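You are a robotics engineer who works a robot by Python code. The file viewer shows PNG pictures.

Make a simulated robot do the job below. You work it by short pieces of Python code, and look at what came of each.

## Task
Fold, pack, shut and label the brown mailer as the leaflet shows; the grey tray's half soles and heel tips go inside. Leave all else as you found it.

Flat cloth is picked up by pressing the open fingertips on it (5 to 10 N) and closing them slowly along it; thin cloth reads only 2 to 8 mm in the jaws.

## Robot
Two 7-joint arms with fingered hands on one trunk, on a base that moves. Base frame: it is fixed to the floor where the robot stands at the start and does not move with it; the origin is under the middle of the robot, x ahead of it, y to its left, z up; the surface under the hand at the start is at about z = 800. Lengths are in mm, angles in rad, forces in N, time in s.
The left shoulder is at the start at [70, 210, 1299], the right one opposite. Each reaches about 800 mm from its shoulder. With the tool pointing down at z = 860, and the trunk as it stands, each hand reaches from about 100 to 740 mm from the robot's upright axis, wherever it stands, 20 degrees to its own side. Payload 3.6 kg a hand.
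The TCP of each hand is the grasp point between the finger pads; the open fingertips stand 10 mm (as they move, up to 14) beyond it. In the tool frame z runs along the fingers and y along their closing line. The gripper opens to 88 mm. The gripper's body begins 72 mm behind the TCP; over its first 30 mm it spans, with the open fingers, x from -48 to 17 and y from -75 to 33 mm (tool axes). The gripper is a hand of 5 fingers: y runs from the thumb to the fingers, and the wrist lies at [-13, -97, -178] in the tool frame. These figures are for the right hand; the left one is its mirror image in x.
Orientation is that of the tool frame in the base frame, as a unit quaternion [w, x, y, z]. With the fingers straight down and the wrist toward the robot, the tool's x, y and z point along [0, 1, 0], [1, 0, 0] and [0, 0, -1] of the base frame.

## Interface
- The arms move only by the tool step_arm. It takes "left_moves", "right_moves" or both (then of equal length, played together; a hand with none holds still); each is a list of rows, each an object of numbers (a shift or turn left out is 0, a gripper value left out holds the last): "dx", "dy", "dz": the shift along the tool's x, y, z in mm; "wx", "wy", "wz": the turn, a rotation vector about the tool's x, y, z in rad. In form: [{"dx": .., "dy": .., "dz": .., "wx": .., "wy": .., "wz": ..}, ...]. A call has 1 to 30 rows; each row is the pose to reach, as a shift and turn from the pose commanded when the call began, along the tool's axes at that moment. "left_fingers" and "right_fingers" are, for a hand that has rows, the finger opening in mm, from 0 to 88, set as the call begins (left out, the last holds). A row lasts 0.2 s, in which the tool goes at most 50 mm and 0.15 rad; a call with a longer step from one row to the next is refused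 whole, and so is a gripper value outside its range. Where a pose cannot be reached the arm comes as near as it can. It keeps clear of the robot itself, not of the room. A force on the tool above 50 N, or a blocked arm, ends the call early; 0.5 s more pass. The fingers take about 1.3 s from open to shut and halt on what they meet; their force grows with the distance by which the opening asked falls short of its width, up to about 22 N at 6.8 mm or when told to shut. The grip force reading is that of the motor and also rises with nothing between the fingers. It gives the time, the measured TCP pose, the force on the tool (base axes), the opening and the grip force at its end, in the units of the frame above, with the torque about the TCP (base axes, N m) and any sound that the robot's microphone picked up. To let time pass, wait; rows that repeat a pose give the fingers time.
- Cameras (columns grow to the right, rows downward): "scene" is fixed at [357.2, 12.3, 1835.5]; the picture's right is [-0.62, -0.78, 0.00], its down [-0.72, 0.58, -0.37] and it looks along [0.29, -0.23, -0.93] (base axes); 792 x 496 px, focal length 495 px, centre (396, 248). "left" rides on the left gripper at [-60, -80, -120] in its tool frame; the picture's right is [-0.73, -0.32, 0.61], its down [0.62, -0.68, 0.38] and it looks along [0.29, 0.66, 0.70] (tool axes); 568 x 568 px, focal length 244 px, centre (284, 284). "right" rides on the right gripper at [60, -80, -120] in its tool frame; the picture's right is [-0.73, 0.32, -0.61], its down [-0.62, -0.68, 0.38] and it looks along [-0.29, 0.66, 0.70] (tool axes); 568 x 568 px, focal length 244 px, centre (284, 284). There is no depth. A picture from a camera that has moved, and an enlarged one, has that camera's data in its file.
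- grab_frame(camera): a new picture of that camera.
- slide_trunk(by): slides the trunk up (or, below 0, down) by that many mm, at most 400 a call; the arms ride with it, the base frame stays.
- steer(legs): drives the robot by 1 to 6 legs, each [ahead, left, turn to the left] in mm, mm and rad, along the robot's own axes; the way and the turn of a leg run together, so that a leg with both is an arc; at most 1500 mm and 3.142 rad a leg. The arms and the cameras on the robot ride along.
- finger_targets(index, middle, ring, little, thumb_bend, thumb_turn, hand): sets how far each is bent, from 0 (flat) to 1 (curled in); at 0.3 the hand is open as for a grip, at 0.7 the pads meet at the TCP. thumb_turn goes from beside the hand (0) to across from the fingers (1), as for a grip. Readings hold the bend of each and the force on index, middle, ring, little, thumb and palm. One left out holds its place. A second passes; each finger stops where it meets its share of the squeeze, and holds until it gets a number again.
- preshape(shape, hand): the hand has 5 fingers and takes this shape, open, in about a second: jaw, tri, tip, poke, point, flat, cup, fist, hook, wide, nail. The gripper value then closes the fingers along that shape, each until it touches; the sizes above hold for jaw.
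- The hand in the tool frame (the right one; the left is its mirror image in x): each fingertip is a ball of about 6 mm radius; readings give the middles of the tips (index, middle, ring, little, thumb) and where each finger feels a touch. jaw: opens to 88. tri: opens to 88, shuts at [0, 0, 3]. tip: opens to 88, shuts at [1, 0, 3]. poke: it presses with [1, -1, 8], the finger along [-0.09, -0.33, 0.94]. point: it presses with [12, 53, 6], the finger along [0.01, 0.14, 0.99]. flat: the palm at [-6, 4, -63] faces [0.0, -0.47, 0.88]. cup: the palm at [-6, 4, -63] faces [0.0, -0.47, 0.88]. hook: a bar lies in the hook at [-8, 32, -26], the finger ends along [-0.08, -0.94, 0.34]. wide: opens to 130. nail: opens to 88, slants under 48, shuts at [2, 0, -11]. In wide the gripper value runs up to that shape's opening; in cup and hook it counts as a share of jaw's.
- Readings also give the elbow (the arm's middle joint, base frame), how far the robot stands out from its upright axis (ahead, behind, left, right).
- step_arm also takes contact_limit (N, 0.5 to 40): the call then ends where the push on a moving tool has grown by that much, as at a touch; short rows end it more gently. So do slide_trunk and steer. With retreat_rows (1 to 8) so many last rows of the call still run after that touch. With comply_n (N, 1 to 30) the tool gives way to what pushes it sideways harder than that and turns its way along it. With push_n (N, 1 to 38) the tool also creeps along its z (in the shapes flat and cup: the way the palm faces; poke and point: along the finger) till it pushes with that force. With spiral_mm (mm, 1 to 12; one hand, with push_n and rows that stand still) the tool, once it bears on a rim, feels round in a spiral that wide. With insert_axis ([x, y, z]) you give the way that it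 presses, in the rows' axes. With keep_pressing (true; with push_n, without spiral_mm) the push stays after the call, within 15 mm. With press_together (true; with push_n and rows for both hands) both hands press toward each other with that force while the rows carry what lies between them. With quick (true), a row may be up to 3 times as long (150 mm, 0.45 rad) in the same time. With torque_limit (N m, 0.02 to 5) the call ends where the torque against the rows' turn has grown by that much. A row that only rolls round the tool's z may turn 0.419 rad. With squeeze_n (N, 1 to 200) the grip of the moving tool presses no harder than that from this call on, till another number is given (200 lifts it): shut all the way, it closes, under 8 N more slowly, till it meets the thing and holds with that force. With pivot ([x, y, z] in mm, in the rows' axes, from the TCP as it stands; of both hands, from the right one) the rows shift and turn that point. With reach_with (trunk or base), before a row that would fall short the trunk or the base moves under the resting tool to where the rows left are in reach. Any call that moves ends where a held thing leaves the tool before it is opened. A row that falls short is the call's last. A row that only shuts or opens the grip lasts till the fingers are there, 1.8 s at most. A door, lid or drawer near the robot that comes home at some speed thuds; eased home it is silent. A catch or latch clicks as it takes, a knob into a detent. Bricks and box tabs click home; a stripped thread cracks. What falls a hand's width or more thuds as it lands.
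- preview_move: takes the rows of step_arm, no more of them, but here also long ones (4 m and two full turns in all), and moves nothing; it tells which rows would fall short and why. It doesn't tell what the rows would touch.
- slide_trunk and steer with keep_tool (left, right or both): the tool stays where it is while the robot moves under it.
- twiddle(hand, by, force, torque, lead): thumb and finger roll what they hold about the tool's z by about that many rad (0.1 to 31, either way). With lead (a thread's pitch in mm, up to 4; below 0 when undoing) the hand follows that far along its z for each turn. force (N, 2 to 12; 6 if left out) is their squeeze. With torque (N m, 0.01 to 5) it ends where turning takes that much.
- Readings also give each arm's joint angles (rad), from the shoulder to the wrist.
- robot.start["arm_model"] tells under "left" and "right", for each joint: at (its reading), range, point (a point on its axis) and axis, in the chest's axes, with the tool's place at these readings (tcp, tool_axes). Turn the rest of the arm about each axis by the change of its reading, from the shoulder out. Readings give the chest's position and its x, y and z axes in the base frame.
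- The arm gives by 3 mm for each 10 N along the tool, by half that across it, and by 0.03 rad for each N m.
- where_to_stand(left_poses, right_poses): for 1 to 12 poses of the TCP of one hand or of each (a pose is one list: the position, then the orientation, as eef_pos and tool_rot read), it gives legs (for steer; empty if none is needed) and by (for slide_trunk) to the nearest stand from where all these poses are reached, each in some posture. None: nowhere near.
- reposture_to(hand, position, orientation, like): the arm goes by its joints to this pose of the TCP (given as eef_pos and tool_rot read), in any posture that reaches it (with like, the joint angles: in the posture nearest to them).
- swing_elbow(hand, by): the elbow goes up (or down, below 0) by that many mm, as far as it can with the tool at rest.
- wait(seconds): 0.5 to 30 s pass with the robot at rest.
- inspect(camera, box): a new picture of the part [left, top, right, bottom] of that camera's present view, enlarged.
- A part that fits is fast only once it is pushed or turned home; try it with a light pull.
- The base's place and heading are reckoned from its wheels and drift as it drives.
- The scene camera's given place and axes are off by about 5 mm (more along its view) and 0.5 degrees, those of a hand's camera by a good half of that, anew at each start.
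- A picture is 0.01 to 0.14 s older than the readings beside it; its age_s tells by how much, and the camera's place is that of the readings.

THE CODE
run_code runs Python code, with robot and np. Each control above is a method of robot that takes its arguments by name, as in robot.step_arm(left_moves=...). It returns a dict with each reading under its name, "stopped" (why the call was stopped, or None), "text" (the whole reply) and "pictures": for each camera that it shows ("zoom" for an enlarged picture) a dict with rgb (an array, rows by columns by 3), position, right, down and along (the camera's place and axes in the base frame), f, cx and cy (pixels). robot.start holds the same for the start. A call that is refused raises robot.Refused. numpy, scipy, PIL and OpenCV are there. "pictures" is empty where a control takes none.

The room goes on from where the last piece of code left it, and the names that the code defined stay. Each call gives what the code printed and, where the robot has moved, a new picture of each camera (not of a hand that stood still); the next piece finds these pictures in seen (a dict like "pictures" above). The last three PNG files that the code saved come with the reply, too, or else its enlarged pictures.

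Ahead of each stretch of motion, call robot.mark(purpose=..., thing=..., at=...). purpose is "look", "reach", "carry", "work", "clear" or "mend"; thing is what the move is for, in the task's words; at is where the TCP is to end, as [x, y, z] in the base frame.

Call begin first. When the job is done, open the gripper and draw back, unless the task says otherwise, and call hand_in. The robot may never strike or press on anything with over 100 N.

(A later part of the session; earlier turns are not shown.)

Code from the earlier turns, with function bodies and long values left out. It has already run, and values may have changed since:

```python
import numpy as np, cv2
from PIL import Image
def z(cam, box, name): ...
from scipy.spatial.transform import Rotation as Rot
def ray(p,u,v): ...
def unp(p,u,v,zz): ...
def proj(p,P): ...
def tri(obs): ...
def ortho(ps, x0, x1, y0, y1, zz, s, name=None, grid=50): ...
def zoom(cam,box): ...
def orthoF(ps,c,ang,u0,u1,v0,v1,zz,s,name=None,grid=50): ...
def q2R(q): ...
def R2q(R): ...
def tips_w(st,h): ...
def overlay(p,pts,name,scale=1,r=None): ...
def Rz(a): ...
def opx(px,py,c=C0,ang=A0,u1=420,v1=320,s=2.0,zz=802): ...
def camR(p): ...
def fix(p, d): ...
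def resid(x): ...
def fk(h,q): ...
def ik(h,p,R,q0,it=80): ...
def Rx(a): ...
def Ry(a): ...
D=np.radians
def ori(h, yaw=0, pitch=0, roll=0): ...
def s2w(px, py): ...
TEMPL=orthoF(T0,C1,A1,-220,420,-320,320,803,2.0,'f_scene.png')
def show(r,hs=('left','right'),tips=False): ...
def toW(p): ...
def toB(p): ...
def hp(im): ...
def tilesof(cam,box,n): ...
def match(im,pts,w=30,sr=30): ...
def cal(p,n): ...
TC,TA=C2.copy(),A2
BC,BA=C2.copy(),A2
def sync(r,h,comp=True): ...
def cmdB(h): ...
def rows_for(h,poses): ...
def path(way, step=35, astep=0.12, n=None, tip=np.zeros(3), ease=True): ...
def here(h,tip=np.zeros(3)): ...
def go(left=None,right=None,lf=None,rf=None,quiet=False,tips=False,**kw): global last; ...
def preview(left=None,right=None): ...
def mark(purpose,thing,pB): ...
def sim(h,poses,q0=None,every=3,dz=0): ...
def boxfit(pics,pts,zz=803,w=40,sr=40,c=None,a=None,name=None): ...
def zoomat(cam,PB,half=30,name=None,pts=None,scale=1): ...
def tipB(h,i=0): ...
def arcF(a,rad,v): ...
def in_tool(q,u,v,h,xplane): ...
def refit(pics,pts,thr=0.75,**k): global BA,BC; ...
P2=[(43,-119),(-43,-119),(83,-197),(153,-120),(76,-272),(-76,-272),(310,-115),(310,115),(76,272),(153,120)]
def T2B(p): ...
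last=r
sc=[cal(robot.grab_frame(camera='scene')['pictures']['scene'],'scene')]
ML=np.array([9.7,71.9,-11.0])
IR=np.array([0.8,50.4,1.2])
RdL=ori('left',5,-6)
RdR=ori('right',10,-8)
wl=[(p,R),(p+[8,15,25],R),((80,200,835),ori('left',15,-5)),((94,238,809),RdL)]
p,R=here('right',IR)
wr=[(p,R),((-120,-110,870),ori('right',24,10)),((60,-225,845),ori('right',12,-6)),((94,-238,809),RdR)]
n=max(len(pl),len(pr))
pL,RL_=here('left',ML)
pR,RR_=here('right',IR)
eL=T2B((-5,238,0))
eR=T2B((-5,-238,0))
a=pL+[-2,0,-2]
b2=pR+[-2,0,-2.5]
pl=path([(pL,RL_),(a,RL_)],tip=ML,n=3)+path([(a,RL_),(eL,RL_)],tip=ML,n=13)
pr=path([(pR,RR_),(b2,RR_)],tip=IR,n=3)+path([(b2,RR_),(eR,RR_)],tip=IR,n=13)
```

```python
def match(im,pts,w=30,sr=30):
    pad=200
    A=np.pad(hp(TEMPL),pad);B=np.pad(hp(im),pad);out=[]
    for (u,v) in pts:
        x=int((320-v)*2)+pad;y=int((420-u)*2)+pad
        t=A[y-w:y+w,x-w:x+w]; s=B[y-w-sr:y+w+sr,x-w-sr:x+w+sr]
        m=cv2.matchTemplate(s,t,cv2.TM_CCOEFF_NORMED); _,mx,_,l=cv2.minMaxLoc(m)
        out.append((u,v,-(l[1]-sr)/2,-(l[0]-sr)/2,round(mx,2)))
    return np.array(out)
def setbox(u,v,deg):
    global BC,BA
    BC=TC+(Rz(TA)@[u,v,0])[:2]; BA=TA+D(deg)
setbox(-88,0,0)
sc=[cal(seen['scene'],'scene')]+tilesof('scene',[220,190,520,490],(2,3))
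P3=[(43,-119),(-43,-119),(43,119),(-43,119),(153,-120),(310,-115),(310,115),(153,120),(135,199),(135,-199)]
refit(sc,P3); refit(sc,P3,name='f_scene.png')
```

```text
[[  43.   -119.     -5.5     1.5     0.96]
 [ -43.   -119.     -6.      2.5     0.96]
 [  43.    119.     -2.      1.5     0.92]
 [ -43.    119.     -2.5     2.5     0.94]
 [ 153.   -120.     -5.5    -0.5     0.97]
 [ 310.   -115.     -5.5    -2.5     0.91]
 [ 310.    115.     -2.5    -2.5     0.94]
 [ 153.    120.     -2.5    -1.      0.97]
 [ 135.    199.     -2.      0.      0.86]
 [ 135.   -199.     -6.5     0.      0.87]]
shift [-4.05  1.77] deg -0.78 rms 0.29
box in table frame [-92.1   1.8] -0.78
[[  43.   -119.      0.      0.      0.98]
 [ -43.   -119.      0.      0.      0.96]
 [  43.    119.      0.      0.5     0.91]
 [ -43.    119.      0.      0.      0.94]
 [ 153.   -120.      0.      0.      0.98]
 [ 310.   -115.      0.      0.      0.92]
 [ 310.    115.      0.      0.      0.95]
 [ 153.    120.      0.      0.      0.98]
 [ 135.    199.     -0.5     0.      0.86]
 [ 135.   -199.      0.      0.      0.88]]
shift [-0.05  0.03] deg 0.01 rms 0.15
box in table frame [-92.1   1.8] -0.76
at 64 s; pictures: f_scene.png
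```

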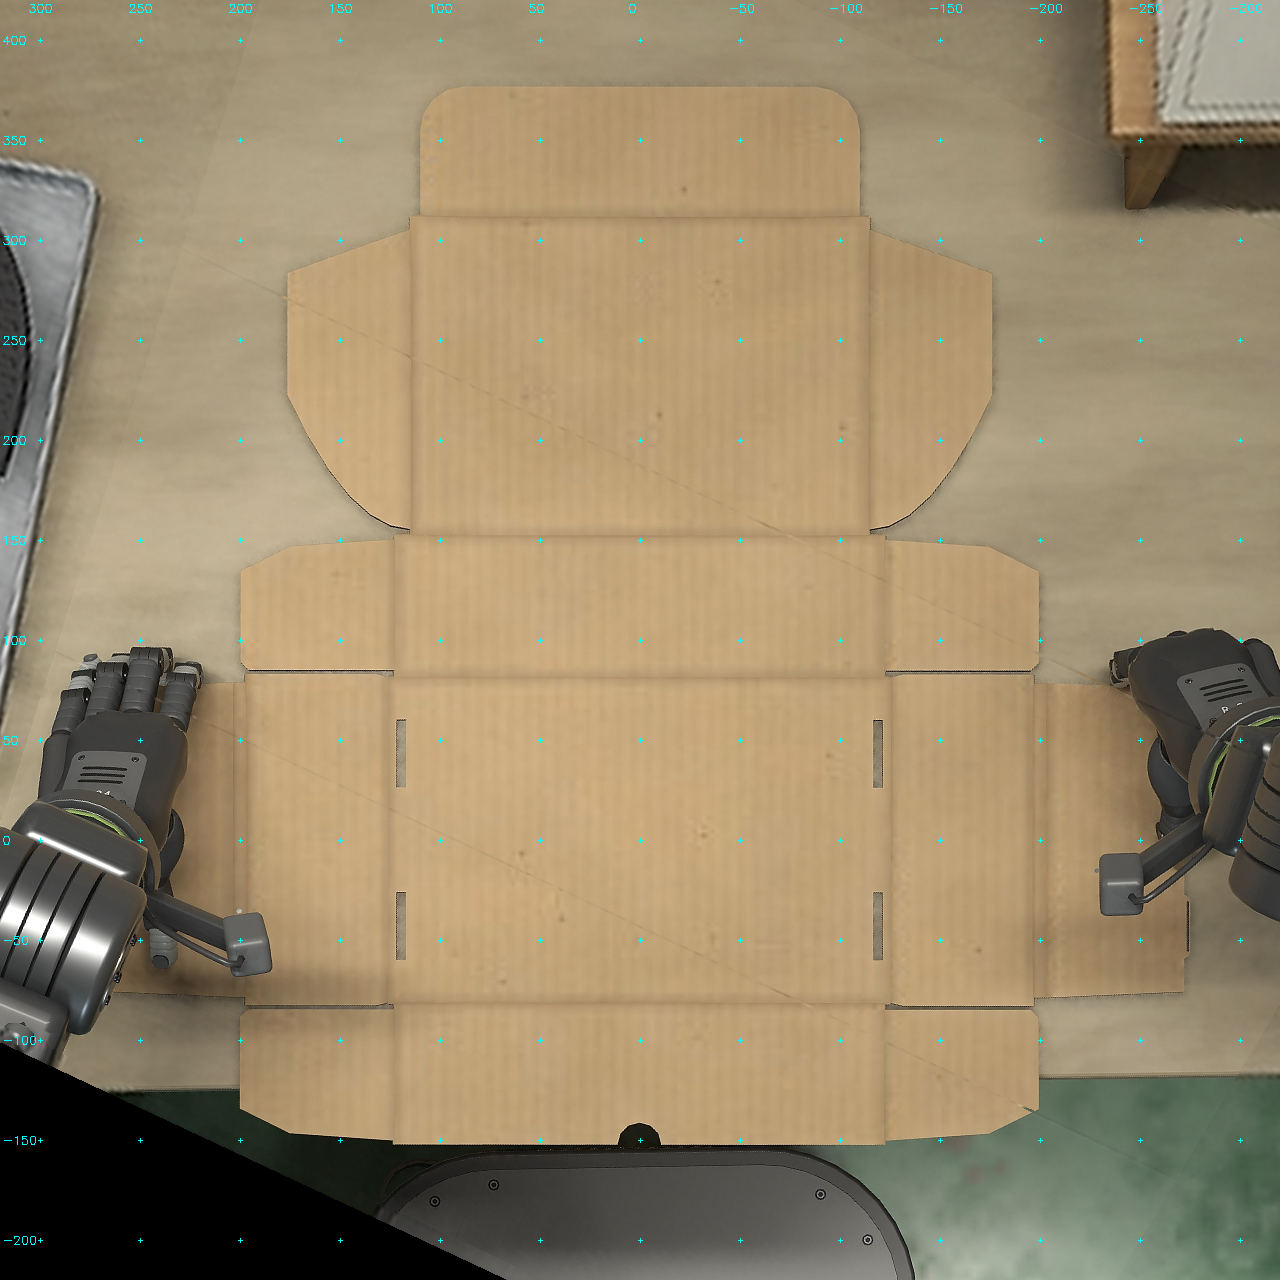

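```python
RLw=ori('left',65,0)
p,R=here('left')
wl=[(p,R),(p+[4,-8,28],R),((-8,70,822),ori('left',55,0)),((-10,45,797),RLw)]
TN=np.array([0.6,-28.3,-11.2])
RN=ori('right',35,26)
p,R=here('right',TN)
wr=[(p,R),(p+[-2,8,30],R),((-140,-110,850),ori('right',30,18)),((-166,-76,818),RN)]
pl=path(wl); pr=path(wr,tip=TN); n=max(len(pl),len(pr))
pl=path(wl,n=n); pr=path(wr,tip=TN,n=n)
sim('left',pl,every=5);sim('right',pr,every=5); preview(pl,pr)
mark('reach','brown mailer, front wall',pr[-1][0])
go(pl,pr,rf=45,quiet=True)
mark('work','brown mailer, floor held',[-10,45,795])
r=go([here('left')]*4,push_n=8,keep_pressing=True,tips=True)
print(r['right_fingertips'])
```

```text
0 [-0.14  0.57 -0.4   1.98  0.18 -1.12  0.54] 0.0 0.0 elb [-324.  373. 1035.] wr [ -65.  240. 1014.]
5 [ 0.18  0.8  -0.91  1.98  0.34 -0.9   0.53] 0.0 0.0 elb [-256.  421. 1076.] wr [ -66.  208. 1012.]
10 [ 0.41  0.69 -1.19  1.87  0.56 -0.76  0.12] 0.0 0.0 elb [-203.  394. 1072.] wr [-52. 154. 999.]
12 [ 0.45  0.62 -1.25  1.74  0.7  -0.7  -0.1 ] 0.0 0.0 elb [-189.  374. 1064.] wr [-39. 138. 975.]
0 [ 0.74  1.11 -1.52  1.9   0.43 -0.73  1.07] 0.0 0.0 elb [-187. -463. 1180.] wr [ -27. -275. 1024.]
5 [ 0.21  1.09 -1.15  2.14 -0.08 -0.75  1.17] 0.0 0.0 elb [-252. -463. 1141.] wr [-121. -233. 1016.]
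10 [-0.23  0.9  -1.1   2.18 -0.88 -0.69  1.35] 0.0 0.0 elb [-334. -430. 1092.] wr [-246. -175.  977.]
12 [-0.27  0.81 -1.12  2.03 -1.23 -0.6   1.58] 0.0 0.0 elb [-349. -410. 1075.] wr [-269. -164.  938.]
every row is in reach
left fingertips at the last pose, as now bent (base frame): [[524.0, -44.0, 810.0], [538.0, -42.0, 808.0], [552.0, -39.0, 811.0], [567.0, -31.0, 829.0], [499.0, 95.0, 810.0]]
right fingertips at the last pose, as now bent (base frame): [[399.0, -31.0, 834.0], [347.0, -59.0, 854.0], [347.0, -74.0, 858.0], [348.0, -85.0, 863.0], [322.0, -62.0, 797.0]]
t=71.2 stopped=None
 left: pB=[-10.9  44.  795.4] fB=[-1.6  0.2  6.8] w=129.9 ff=[0.1, 4.7, 0.0, 0.1, 2.3, 0.0] q=[ 0.17  0.48 -0.86  1.74  0.7  -0.87 -0.43]
   tipsB=[(14.5, -21.9, 808.6), (27.1, -16.6, 808.6), (40.3, -10.2, 810.1), (51.4, 0.6, 827.9), (-40.6, 108.9, 807.7)]
 right: pB=[-140.9  -61.3  818.9] fB=[ 0.5  0.7 -0.1] w=43.6 ff=[0.0, 0.0, 0.0, 0.0, 0.0, 0.1] q=[ 0.23  0.87 -1.74  2.03 -1.17 -0.93  1.77]
   tipsB=[(-124.4, -49.2, 840.2), (-153.0, -79.2, 854.3), (-150.2, -92.8, 858.5), (-147.4, -104.1, 863.0), (-165.4, -79.2, 815.8)]
  left_mean force: [-0.91, 1.17, 4.53]
  left_still pressing with: 8
  left_touch: [None, [8.3, 74.8, -6.3], None, None, [-0.5, -70.8, -8.3]]
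  right_mean force: [0.09, 0.1, -0.19]
  left joints allow a turn about the tool's z of: [3.316, -1.222]
[[0.5, 27.8, -10.2], [-7.8, -2.6, -40.6], [-20.5, -5.7, -46.8], [-31.4, -7.4, -52.7], [-0.7, -28.6, -10.5]]
at 71 s; pictures: scene, right, left
```

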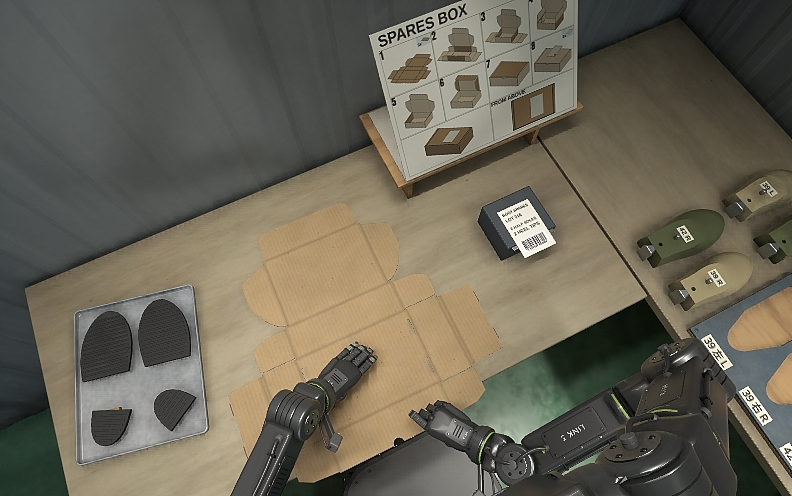

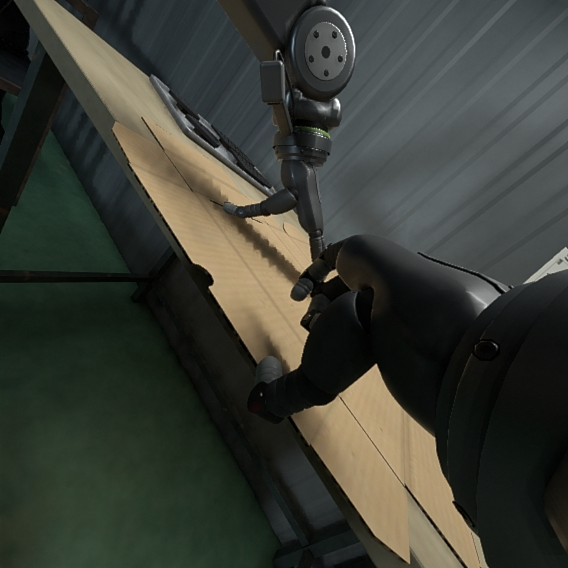

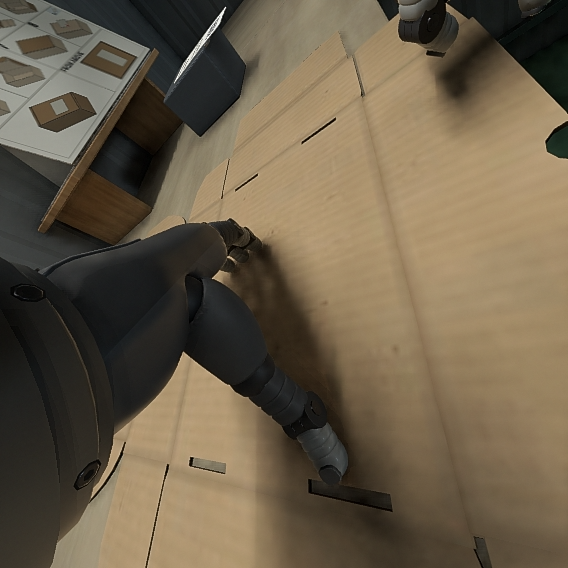

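```python
def fpt(a,rho=61,off=8.5,v=-77):
    a=D(a); return np.array([-81.5-rho*np.cos(a)-off*np.sin(a),v,801.5+rho*np.sin(a)-off*np.cos(a)])
p,R=here('right',TN)
way=[(p,R),((-165,-77,798),R),((-157,-77,791.5),R),((-145,-77,791.5),R)]
pr=path(way,tip=TN,step=9)
way=[((-145,-77,791.5),R)]+[(fpt(a),ori('right',35-a*0.1,26-a*0.12)) for a in (10,25,40,55)]
pr+=path(way,tip=TN,step=10)
mark('work','brown mailer, front wall',pr[-1][0])
r=go(right=pr+[pr[-1]]*3,tips=True)
```

```text
t=74.9 stopped=None
 left: pB=[ -9.4  42.8 799.2] fB=[ 3.  -0.3  9.1] w=129.9 ff=[0.0, 4.3, 0.0, 0.0, 4.6, 0.0] q=[ 0.17  0.48 -0.86  1.75  0.68 -0.88 -0.41]
   tipsB=[(16.3, -23.0, 811.9), (30.4, -17.3, 811.0), (42.1, -11.2, 813.3), (53.2, -0.5, 831.3), (-38.7, 107.9, 811.5)]
 right: pB=[-98.4 -63.1 844.7] fB=[-3.9 -1.9 -4.1] w=44.4 ff=[0.0, 0.1, 0.0, 0.0, 5.4, 0.0] q=[ 0.33  0.87 -1.67  2.16 -0.8  -0.99  1.55]
   tipsB=[(-78.8, -51.5, 863.7), (-108.6, -77.9, 882.0), (-106.8, -91.4, 886.8), (-104.5, -102.6, 891.8), (-125.7, -77.6, 845.9)]
  left_mean force: [2.38, -0.82, 10.04]
  left_still pressing with: 8
  left_touch: [None, [6.0, 75.0, -6.2], None, None, [0.9, -71.3, -9.0]]
  right_mean force: [-4.02, -1.13, -4.05]
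  right_touch: [None, None, None, None, [-0.9, -24.3, -13.4]]
  right joints allow a turn about the tool's z of: [1.571, -1.571]
at 75 s; pictures: scene, right, left
```

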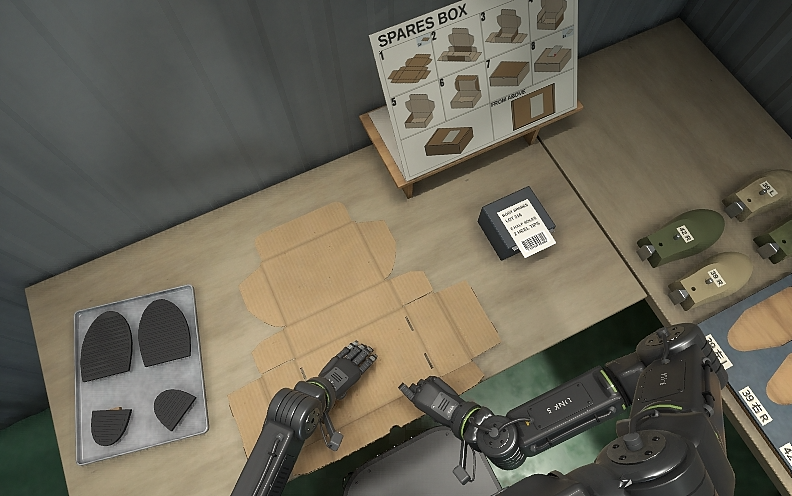

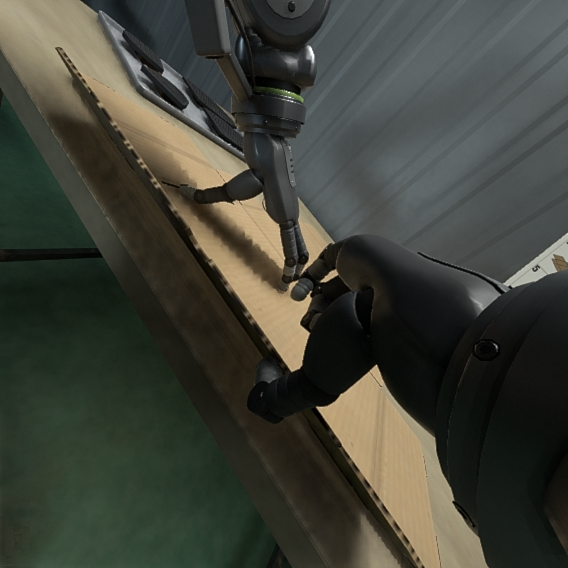

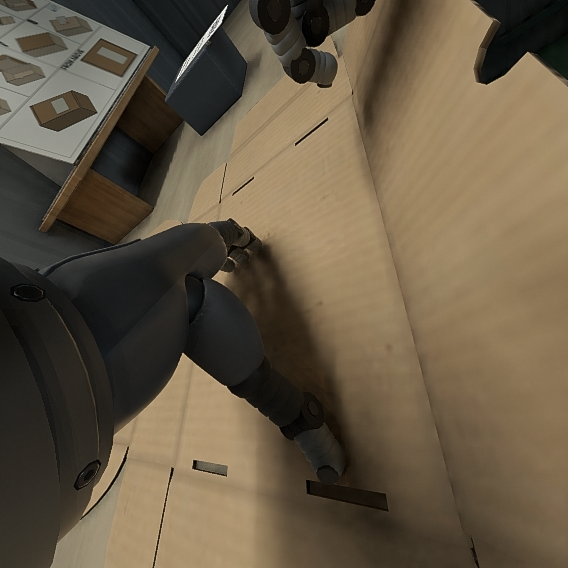

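```python
r=go([here('left')]*5,push_n=20,keep_pressing=True)
p,R=here('right',TN)
way=[(p,R)]+[(fpt(a),ori('right',35-a*0.1,26-a*0.12)) for a in (70,85,100,112)]
pr=path(way,tip=TN,step=10)
mark('work','brown mailer, front wall',pr[-1][0])
r=go(right=pr+[pr[-1]]*3,tips=True)
```

```text
t=76.3 stopped=None
 left: pB=[ -9.4  43.1 795.7] fB=[ 0.9  0.7 16.5] w=129.9 ff=[0.0, 9.9, 0.0, 0.0, 7.1, 0.0] q=[ 0.17  0.48 -0.86  1.73  0.7  -0.86 -0.43]
 right: pB=[-98.1 -62.5 844.3] fB=[-1.7 -0.6 -5.8] w=44.4 ff=[0.0, 0.0, 0.0, 0.0, 4.5, 0.1] q=[ 0.33  0.87 -1.66  2.15 -0.8  -0.99  1.56]
  left_mean force: [2.11, 0.72, 13.54]
  left_still pressing with: 20
  left_touch: [None, [8.0, 75.0, -5.5], None, None, [0.5, -71.3, -8.8]]
  right_mean force: [-2.49, -0.88, -4.97]
  right_touch: [None, None, None, None, [-2.0, -25.0, -13.1]]
  left joints allow a turn about the tool's z of: [3.316, -1.222]
t=78.8 stopped=None
 left: pB=[ -9.8  42.6 795.7] fB=[ 0.8  1.6 20.7] w=129.6 ff=[0.0, 12.7, 0.0, 0.0, 7.2, 0.1] q=[ 0.17  0.48 -0.86  1.73  0.7  -0.85 -0.43]
   tipsB=[(15.6, -23.1, 809.7), (28.4, -17.2, 808.3), (41.3, -11.4, 811.2), (52.3, -0.4, 829.0), (-39.5, 107.7, 807.2)]
 right: pB=[-41.4 -64.6 857.7] fB=[-4.7 -0.1  0. ] w=44.7 ff=[0.0, 0.1, 0.1, 0.0, 4.2, 0.0] q=[ 0.48  0.83 -1.59  2.16 -0.4  -1.05  1.42]
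   tipsB=[(-18.8, -54.1, 873.8), (-48.7, -76.5, 896.7), (-47.6, -89.9, 902.0), (-45.9, -101.1, 907.4), (-69.2, -76.4, 862.3)]
  left_mean force: [1.55, 1.95, 20.1]
  left_still pressing with: 20
  left_touch: [None, [7.9, 75.2, -6.6], None, None, [-0.4, -71.2, -9.2]]
  right_mean force: [-4.38, 0.24, -0.56]
  right_touch: [None, None, None, None, [-2.8, -25.5, -4.0]]
  right joints allow a turn about the tool's z of: [1.222, -1.571]
at 79 s; pictures: scene, right, left
```

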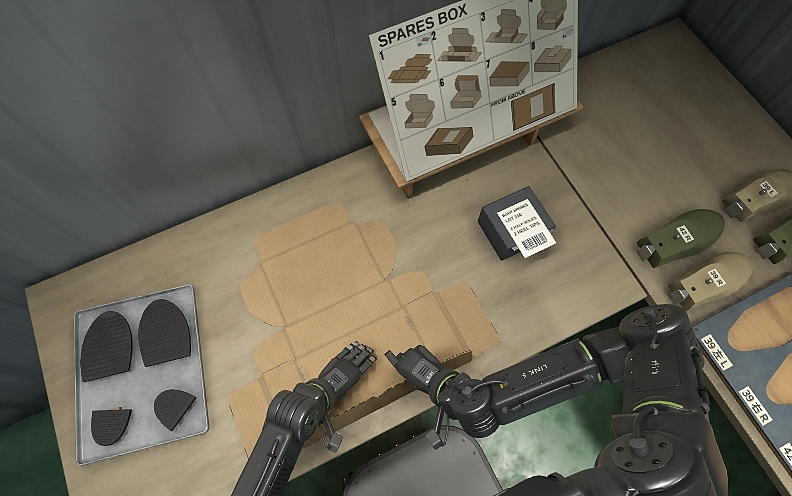

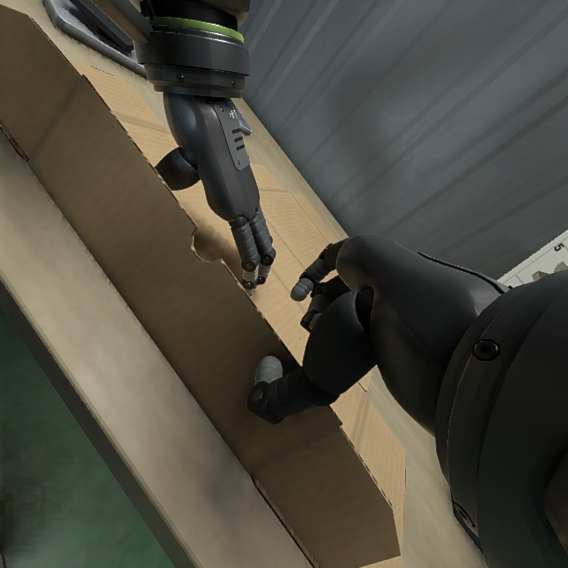

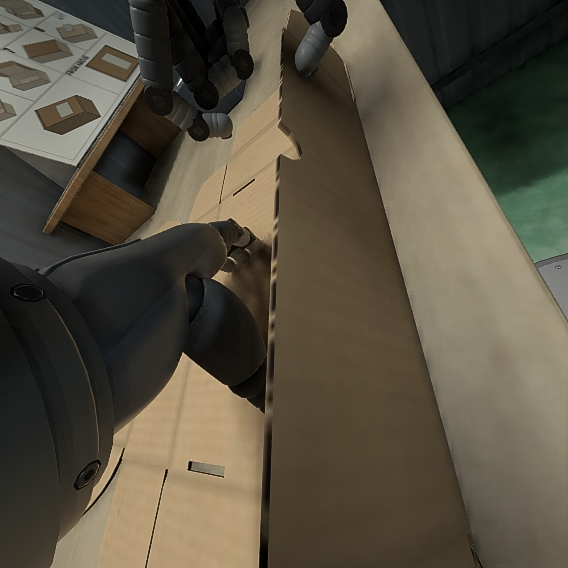

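```python
ZH=801.5
ST=dict(f=110,b=0,l=0,t=0,feL=0,feR=0,beL=0,beR=0,wL=0,wR=0,oL=0,oR=0,iL=0,iR=0)
def hinge(p,ax,deg):
    R=Rot.from_rotvec(np.array(ax,float)*D(deg)).as_matrix(); T=np.eye(4); T[:3,:3]=R; p=np.array(p,float); T[:3,3]=p-R@p; return T
def frames(S):
    F={'base':np.eye(4)}
    F['f']=hinge((-81.5,0,ZH),(0,1,0),S['f']); F['b']=hinge((81.5,0,ZH),(0,-1,0),S['b'])
    F['l']=F['b']@hinge((152.2,0,ZH),(0,-1,0),S['l']); F['t']=F['l']@hinge((311.7,0,ZH),(0,-1,0),S['t'])
    for n,s in(('L',1),('R',-1)):
        F['fe'+n]=F['f']@hinge((0,s*122.7,ZH),(s,0,0),S['fe'+n]); F['be'+n]=F['b']@hinge((0,s*122.7,ZH),(s,0,0),S['be'+n])
        F['w'+n]=F['l']@hinge((0,s*115,ZH),(s,0,0),S['w'+n]); F['o'+n]=hinge((0,s*125.7,ZH),(s,0,0),S['o'+n])
        F['s'+n]=F['o'+n]@hinge((0,s*197,ZH),(s,0,0),S['i'+n]/2); F['i'+n]=F['s'+n]@hinge((0,s*203.3,ZH),(s,0,0),S['i'+n]/2)
    return F
POLY={'base':[(-81.5,-125.7),(81.5,-125.7),(81.5,125.7),(-81.5,125.7)],'f':[(-81.5,-122.7),(-152.2,-122.7),(-152.2,122.7),(-81.5,122.7)],'b':[(81.5,-122.7),(152.2,-122.7),(152.2,122.7),(81.5,122.7)],
'l':[(152.2,-115),(311.7,-115),(311.7,115),(152.2,115)],'t':[(311.7,-110),(357,-110),(371,-104),(376.5,-90),(376.5,90),(371,104),(357,110),(311.7,110)]}
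for n,s in(('L',1),('R',-1)):
    for k,t in(('fe',-1),('be',1)): POLY[k+n]=[(t*u,s*v) for u,v in[(85,122.7),(85,196),(88,199.5),(134.5,199.5),(146.5,175),(150,122.7)]]
    POLY['w'+n]=[(u,s*v) for u,v in[(155.5,115),(157,125),(163,135),(172,145),(186,155.5),(203,166),(222,176),(283.5,176),(305,115)]]
    POLY['o'+n]=[(u,s*v) for u,v in[(-82,125.7),(-83,197),(83,197),(82,125.7)]]
    POLY['s'+n]=[(u,s*v) for u,v in[(-79,197),(-79,203.3),(79,203.3),(79,197)]]
    POLY['i'+n]=[(u,s*v) for u,v in[(-79,203.3),(-76,272.2),(76,272.2),(79,203.3)]]
def ptB(S,k,u,v,w=0): return (frames(S)[k]@np.array([u,v,ZH+w,1]))[:3]
def wire(p,S=None,name='w.png',scale=1.5,keys=None,extra=None):
    S=ST if S is None else S; F=frames(S)
    im=cv2.resize(p['rgb'],None,fx=scale,fy=scale,interpolation=cv2.INTER_CUBIC)
    for k,poly in POLY.items():
        if keys and k not in keys: continue
        P=np.array([toW((F[k]@np.array([u,v,ZH,1]))[:3]) for u,v in poly])
        for i in range(len(P)):
            seg=np.linspace(P[i],P[(i+1)%len(P)],12); ok=((seg-p['position'])@p['along'])>15
            uv=proj(p,seg[ok])*scale if ok.any() else []
            for j in range(len(uv)-1): cv2.line(im,tuple(int(x*8) for x in uv[j]-.5),tuple(int(x*8) for x in uv[j+1]-.5),(0,255,255),1,cv2.LINE_AA,3)
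    for P in (extra or []):
        uv=proj(p,toW(P))*scale; cv2.circle(im,(int(uv[0]),int(uv[1])),4,(255,0,0),1)
    Image.fromarray(im).save(name)
def now(cam): return cal(robot.grab_frame(camera=cam)['pictures'][cam],cam)
wire(now('left'),name='w0.png')
p,R=here('right',TN)
way=[(p,R),(fpt(95),ori('right',20,8)),(fpt(72)+[0,0,2],ori('right',16,4))]
pr=path(way,tip=TN,step=12)
mark('reach','brown mailer, front wall',pr[-1][0])
r=go(right=pr,tips=True)
ST['f']=85
wire(now('left'),name='w1.png'); wire(now('right'),name='w2.png')
```

```text
t=80.6 stopped=None
 left: pB=[ -9.6  42.6 795.4] fB=[ 0.1  2.2 18.9] w=129.7 ff=[0.0, 12.1, 0.0, 0.0, 7.1, 0.0] q=[ 0.17  0.48 -0.86  1.73  0.7  -0.85 -0.43]
   tipsB=[(15.9, -23.2, 809.2), (28.5, -17.7, 809.3), (41.6, -11.4, 810.8), (52.6, -0.4, 828.7), (-39.5, 107.6, 807.1)]
 right: pB=[-81.4 -70.3 849.9] fB=[-0.1  0.2 -0.7] w=44.8 ff=[0.0, 0.0, 0.0, 0.0, 0.7, 0.0] q=[ 0.43  0.78 -1.59  2.22 -0.3  -1.28  1.43]
   tipsB=[(-55.6, -62.5, 862.2), (-84.7, -79.3, 890.2), (-84.7, -92.5, 896.2), (-83.8, -103.6, 901.9), (-109.7, -77.8, 858.9)]
  left_still pressing with: 20
  left_touch: [None, [8.4, 75.4, -5.3], None, None, [0.1, -71.7, -8.5]]
  right_touch: [None, None, None, None, [-1.0, -24.2, -13.5]]
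  right joints allow a turn about the tool's z of: [0.175, -1.571]
at 81 s; pictures: scene, right, w0.png, w1.png, w2.png
```

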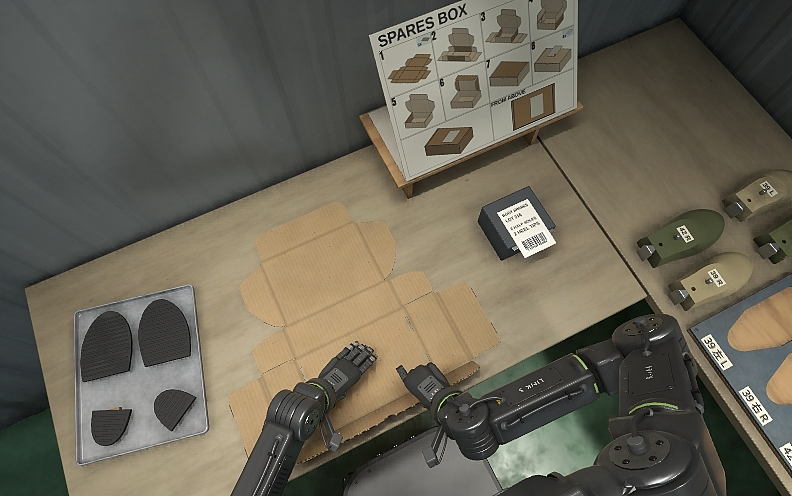

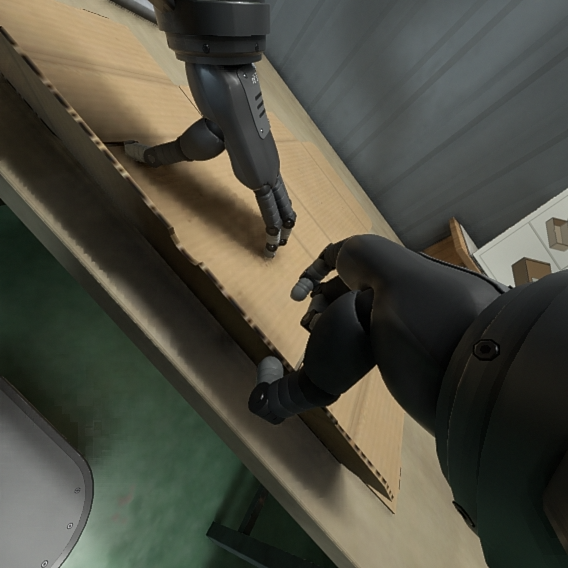

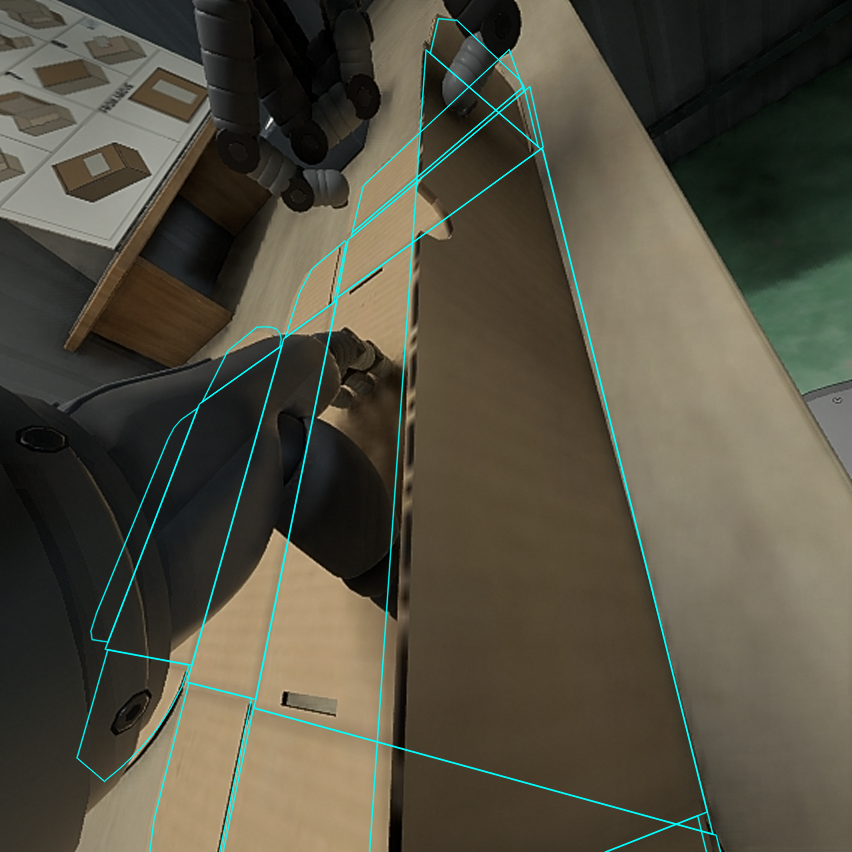

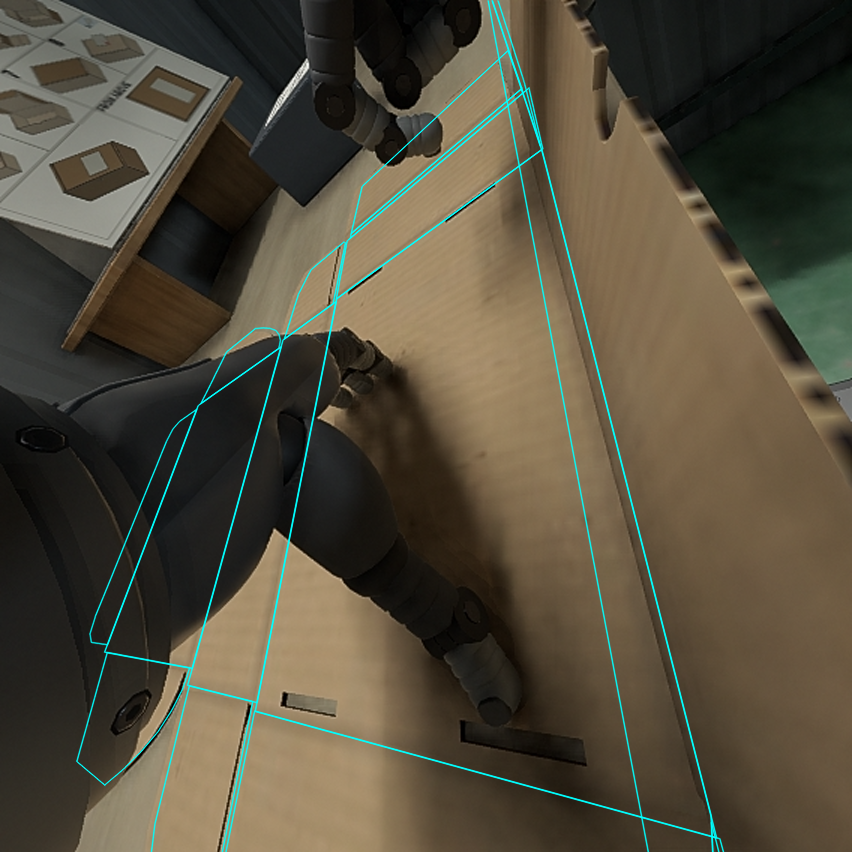

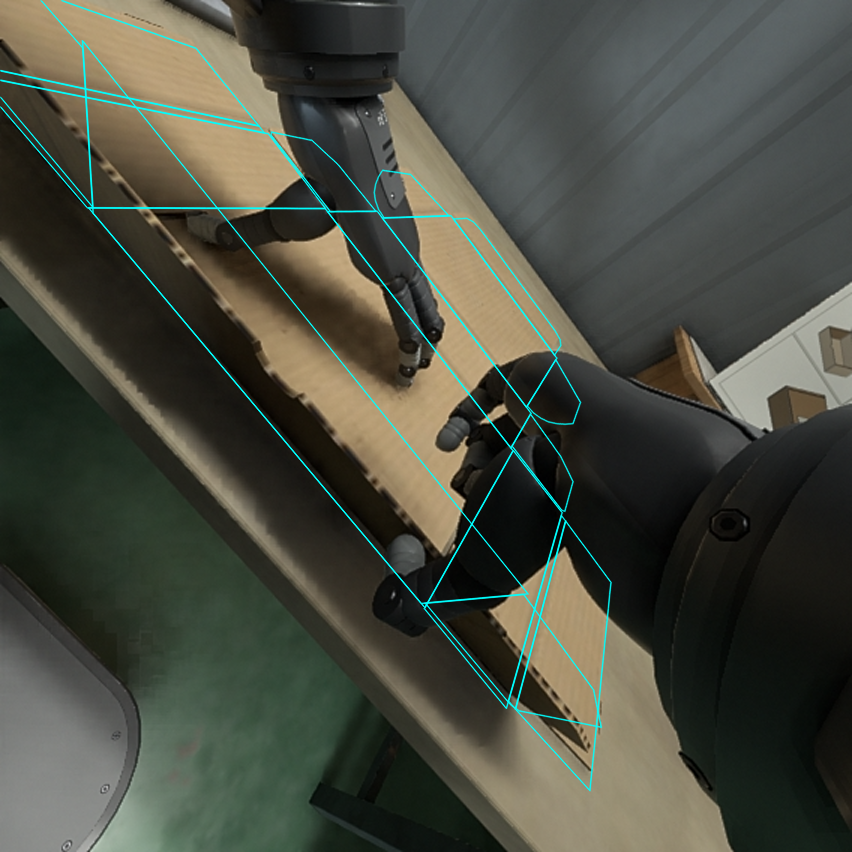

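```python
sync(last,'left')
p,R=here('left'); RLw=ori('left',78,0)
pl=path([(p,R),(p+[3,0,10],R),((4,45,804),RLw),((6,45,797),RLw)],step=10)
mark('reach','brown mailer, floor held',[6,45,795])
go(pl,quiet=True)
mark('work','brown mailer, floor held',[6,45,795])
r=go([here('left')]*5,push_n=20,keep_pressing=True,quiet=True)
p,R=here('right',TN)
way=[(p,R),(fpt(95),ori('right',18,6)),(fpt(115),ori('right',18,6)),(fpt(133),ori('right',18,4))]
pr=path(way,tip=TN,step=12)
mark('work','brown mailer, front wall',pr[-1][0])
r=go(right=pr+[pr[-1]]*3,tips=True)
ST['f']=130
wire(now('left'),name='w1.png',keys=['base','f','feL','feR'])
```

```text
t=86.5 stopped=None
 left: pB=[  5.6  44.4 795.4] fB=[-1.3  2.  19.4] w=129.7 ff=[0.1, 15.1, 0.0, 0.0, 4.3, 0.0] q=[ 0.31  0.48 -0.93  1.61  0.96 -0.9  -0.73]
   tipsB=[(16.0, -25.3, 808.9), (29.7, -23.9, 808.1), (43.7, -19.5, 810.4), (56.9, -11.3, 828.3), (-9.7, 114.2, 807.4)]
 right: pB=[-20.1 -69.2 843.7] fB=[-3.4  1.8  1.3] w=44.8 ff=[0.1, 0.1, 0.0, 0.1, 4.0, 0.1] q=[ 0.55  0.76 -1.55  2.09 -0.13 -1.14  1.36]
   tipsB=[(5.5, -60.5, 855.9), (-22.9, -78.3, 884.0), (-22.4, -91.5, 889.9), (-21.1, -102.6, 895.7), (-48.3, -76.9, 852.5)]
  left_mean force: [-0.11, 2.19, 19.22]
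  left_still pressing with: 20
  left_touch: [None, [8.4, 75.5, -5.8], None, None, [0.0, -70.9, -8.8]]
  right_mean force: [-3.04, 2.0, 2.33]
  right_touch: [None, None, None, None, [-2.2, -25.8, -4.2]]
  right joints allow a turn about the tool's z of: [0.349, -1.396]
at 87 s; pictures: scene, right, left, w1.png
```

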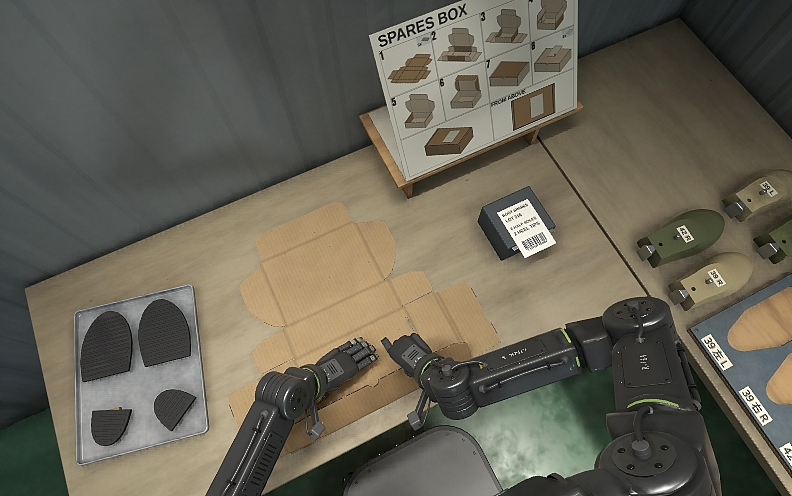

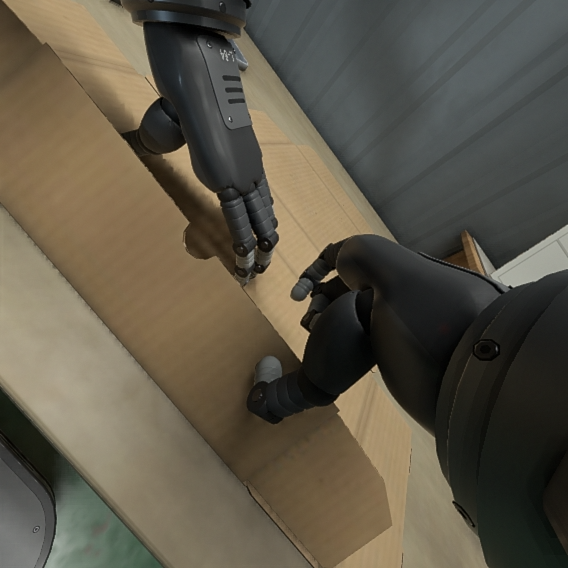

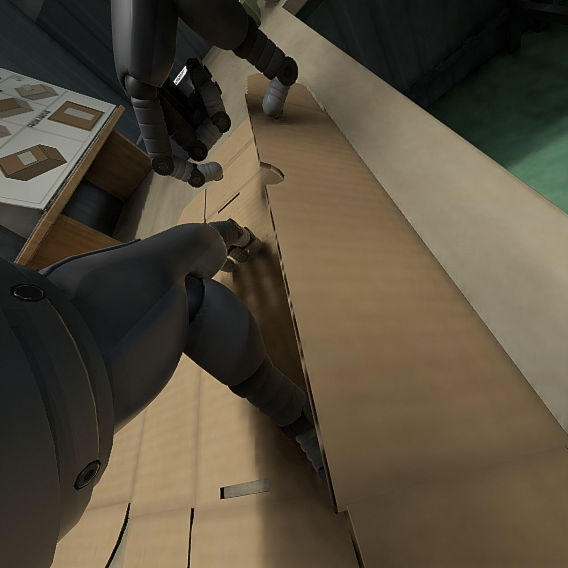

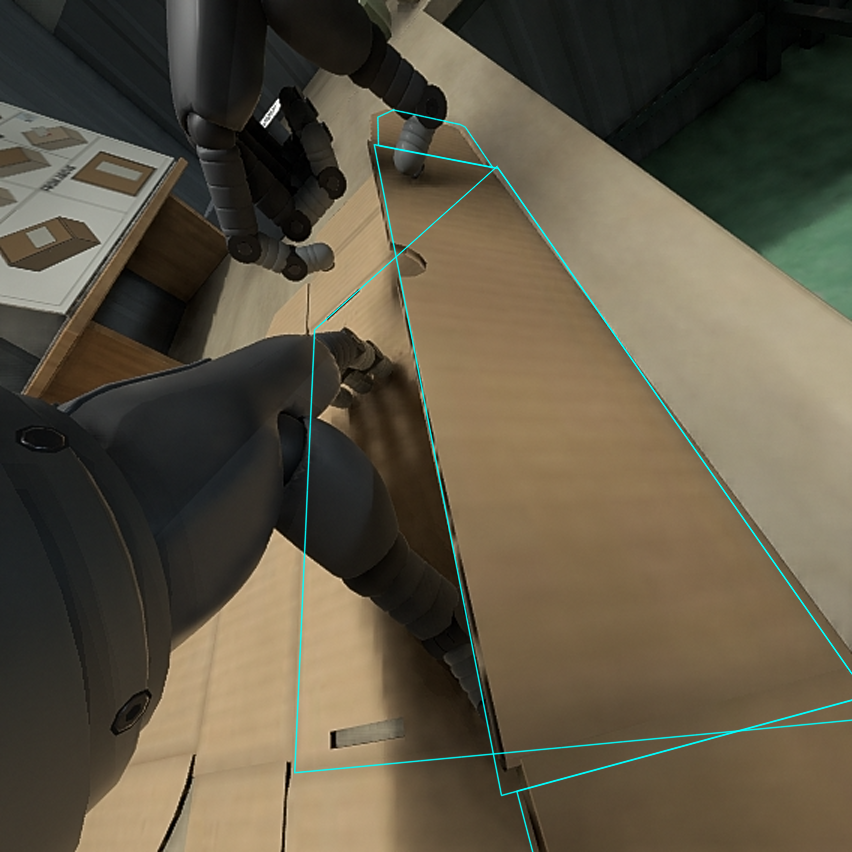

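```python
p,R=here('right',TN)
RP=ori('right',12,2)
way=[(p,R),(fpt(110),ori('right',18,4)),(fpt(85),ori('right',16,3)),((-108,-40,855),RP)]
pr=path(way,tip=TN,step=14)
mark('reach','brown mailer, front wall',pr[-1][0])
r=go(right=pr,tips=True)
def ang_from_px(p,uv,key,pt,S=None,panel=None,lo=-30,hi=200):
    S=dict(ST if S is None else S); best=None
    for a in np.arange(lo,hi,0.5):
        S[key]=a; e=np.linalg.norm(proj(p,toW(ptB(S,panel or key,*pt)))-np.array(uv))
        if best is None or e<best[1]: best=(a,e)
    return best
ST['f']=88
wire(now('left'),name='w1.png',keys=['base','f','feL','feR']); wire(now('right'),name='w2.png',keys=['base','f','feL','feR'])
```

```text
t=89.4 stopped=None
 left: pB=[  6.3  43.4 795.5] fB=[-0.2  1.  19.9] w=129.7 ff=[0.1, 15.3, 0.0, 0.0, 4.4, 0.0] q=[ 0.31  0.48 -0.93  1.61  0.96 -0.9  -0.73]
   tipsB=[(16.6, -26.4, 809.0), (29.5, -23.4, 808.6), (44.3, -20.6, 810.5), (57.6, -12.5, 828.4), (-8.8, 113.1, 807.5)]
 right: pB=[-80.4 -35.  843.7] fB=[-0.7 -0.7  0.5] w=44.8 ff=[0.0, 0.1, 0.0, 0.0, 0.2, 0.1] q=[ 0.42  0.63 -1.57  2.15 -0.25 -1.4   1.43]
   tipsB=[(-53.7, -28.8, 854.8), (-82.7, -43.5, 884.2), (-83.3, -56.6, 890.3), (-82.9, -67.7, 896.1), (-110.2, -41.1, 854.0)]
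  left_still pressing with: 20
  left_touch: [None, [8.6, 75.0, -5.0], None, None, [0.2, -71.0, -10.1]]
  right joints allow a turn about the tool's z of: [0.0, -1.571]
at 89 s; pictures: scene, right, w1.png, w2.png
```

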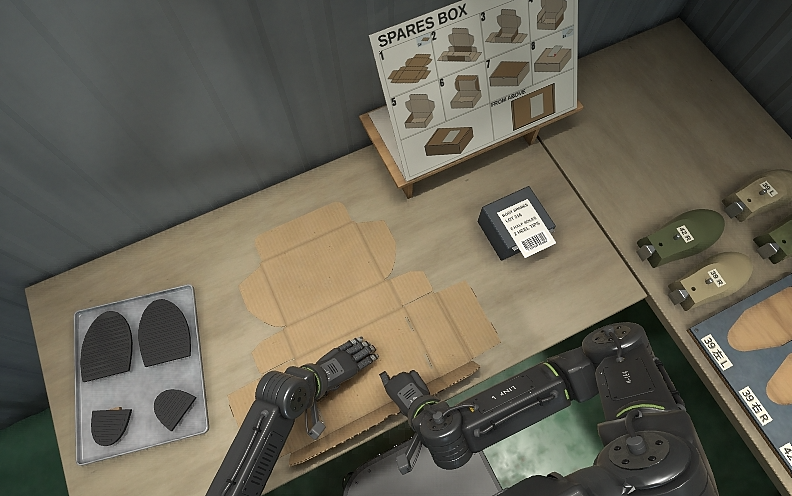

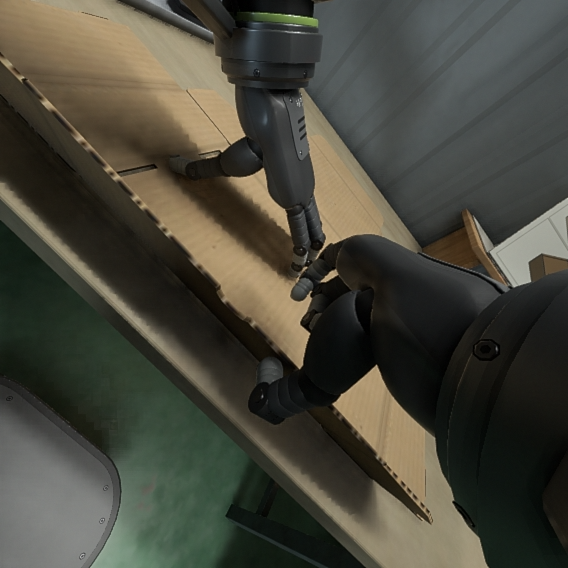

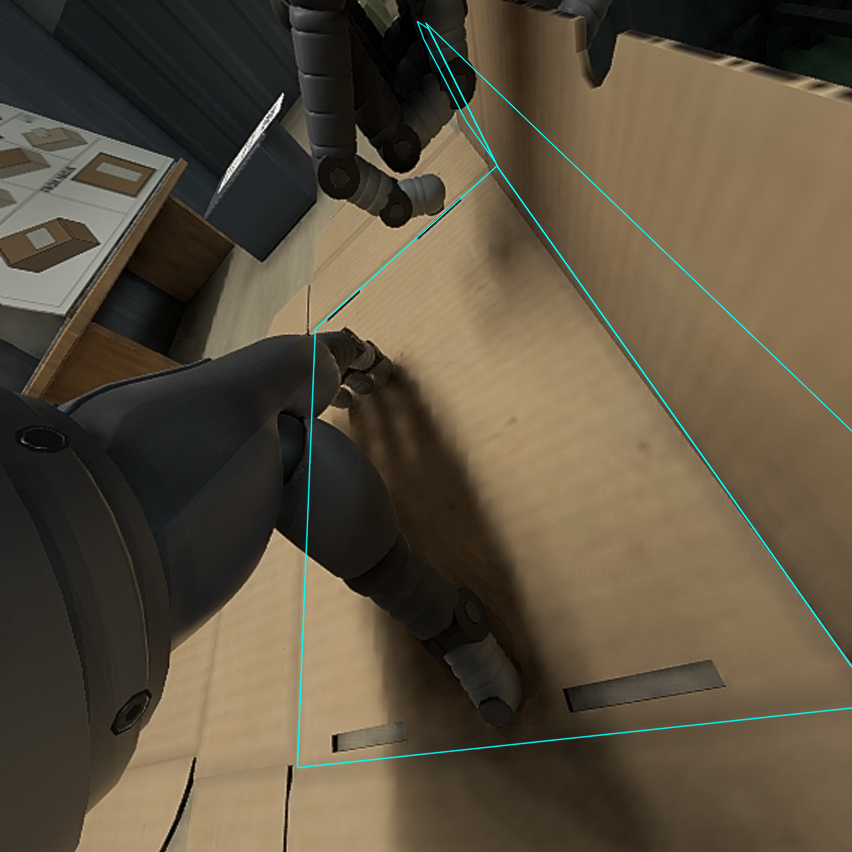

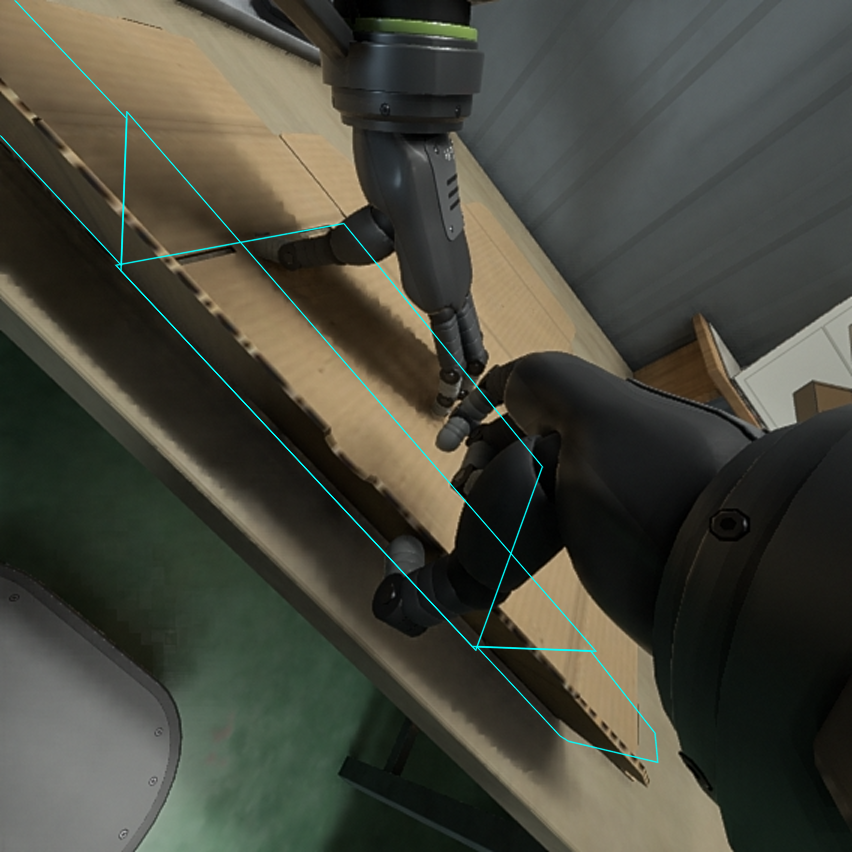

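```python
pl_=now('left'); pr_=now('right')
print(ang_from_px(pl_,(622/1.5,33/1.5),'f',(-152.2,10.5)), ang_from_px(pl_,(580/1.5,17/1.5),'f',(-152.2,-10.5)))
print(ang_from_px(pr_,(648/1.5,783/1.5),'f',(-134.5,-199.5),panel='feR'))
ST['f']=68
wire(pl_,name='w1.png',keys=['base','f','feL','feR']); 
q=zoomat('right',tipB('right',4),50,'a.png',None,1.5)
q=zoomat('left',(-81.5,122,802),60,'b.png',None,1.5)
```

```text
(np.float64(68.5), np.float64(3.9540167542705107)) (np.float64(69.0), np.float64(4.899418693345097))
(np.float64(79.0), np.float64(5.311781423294168))
at 89 s; pictures: w1.png, a.png, b.png
```

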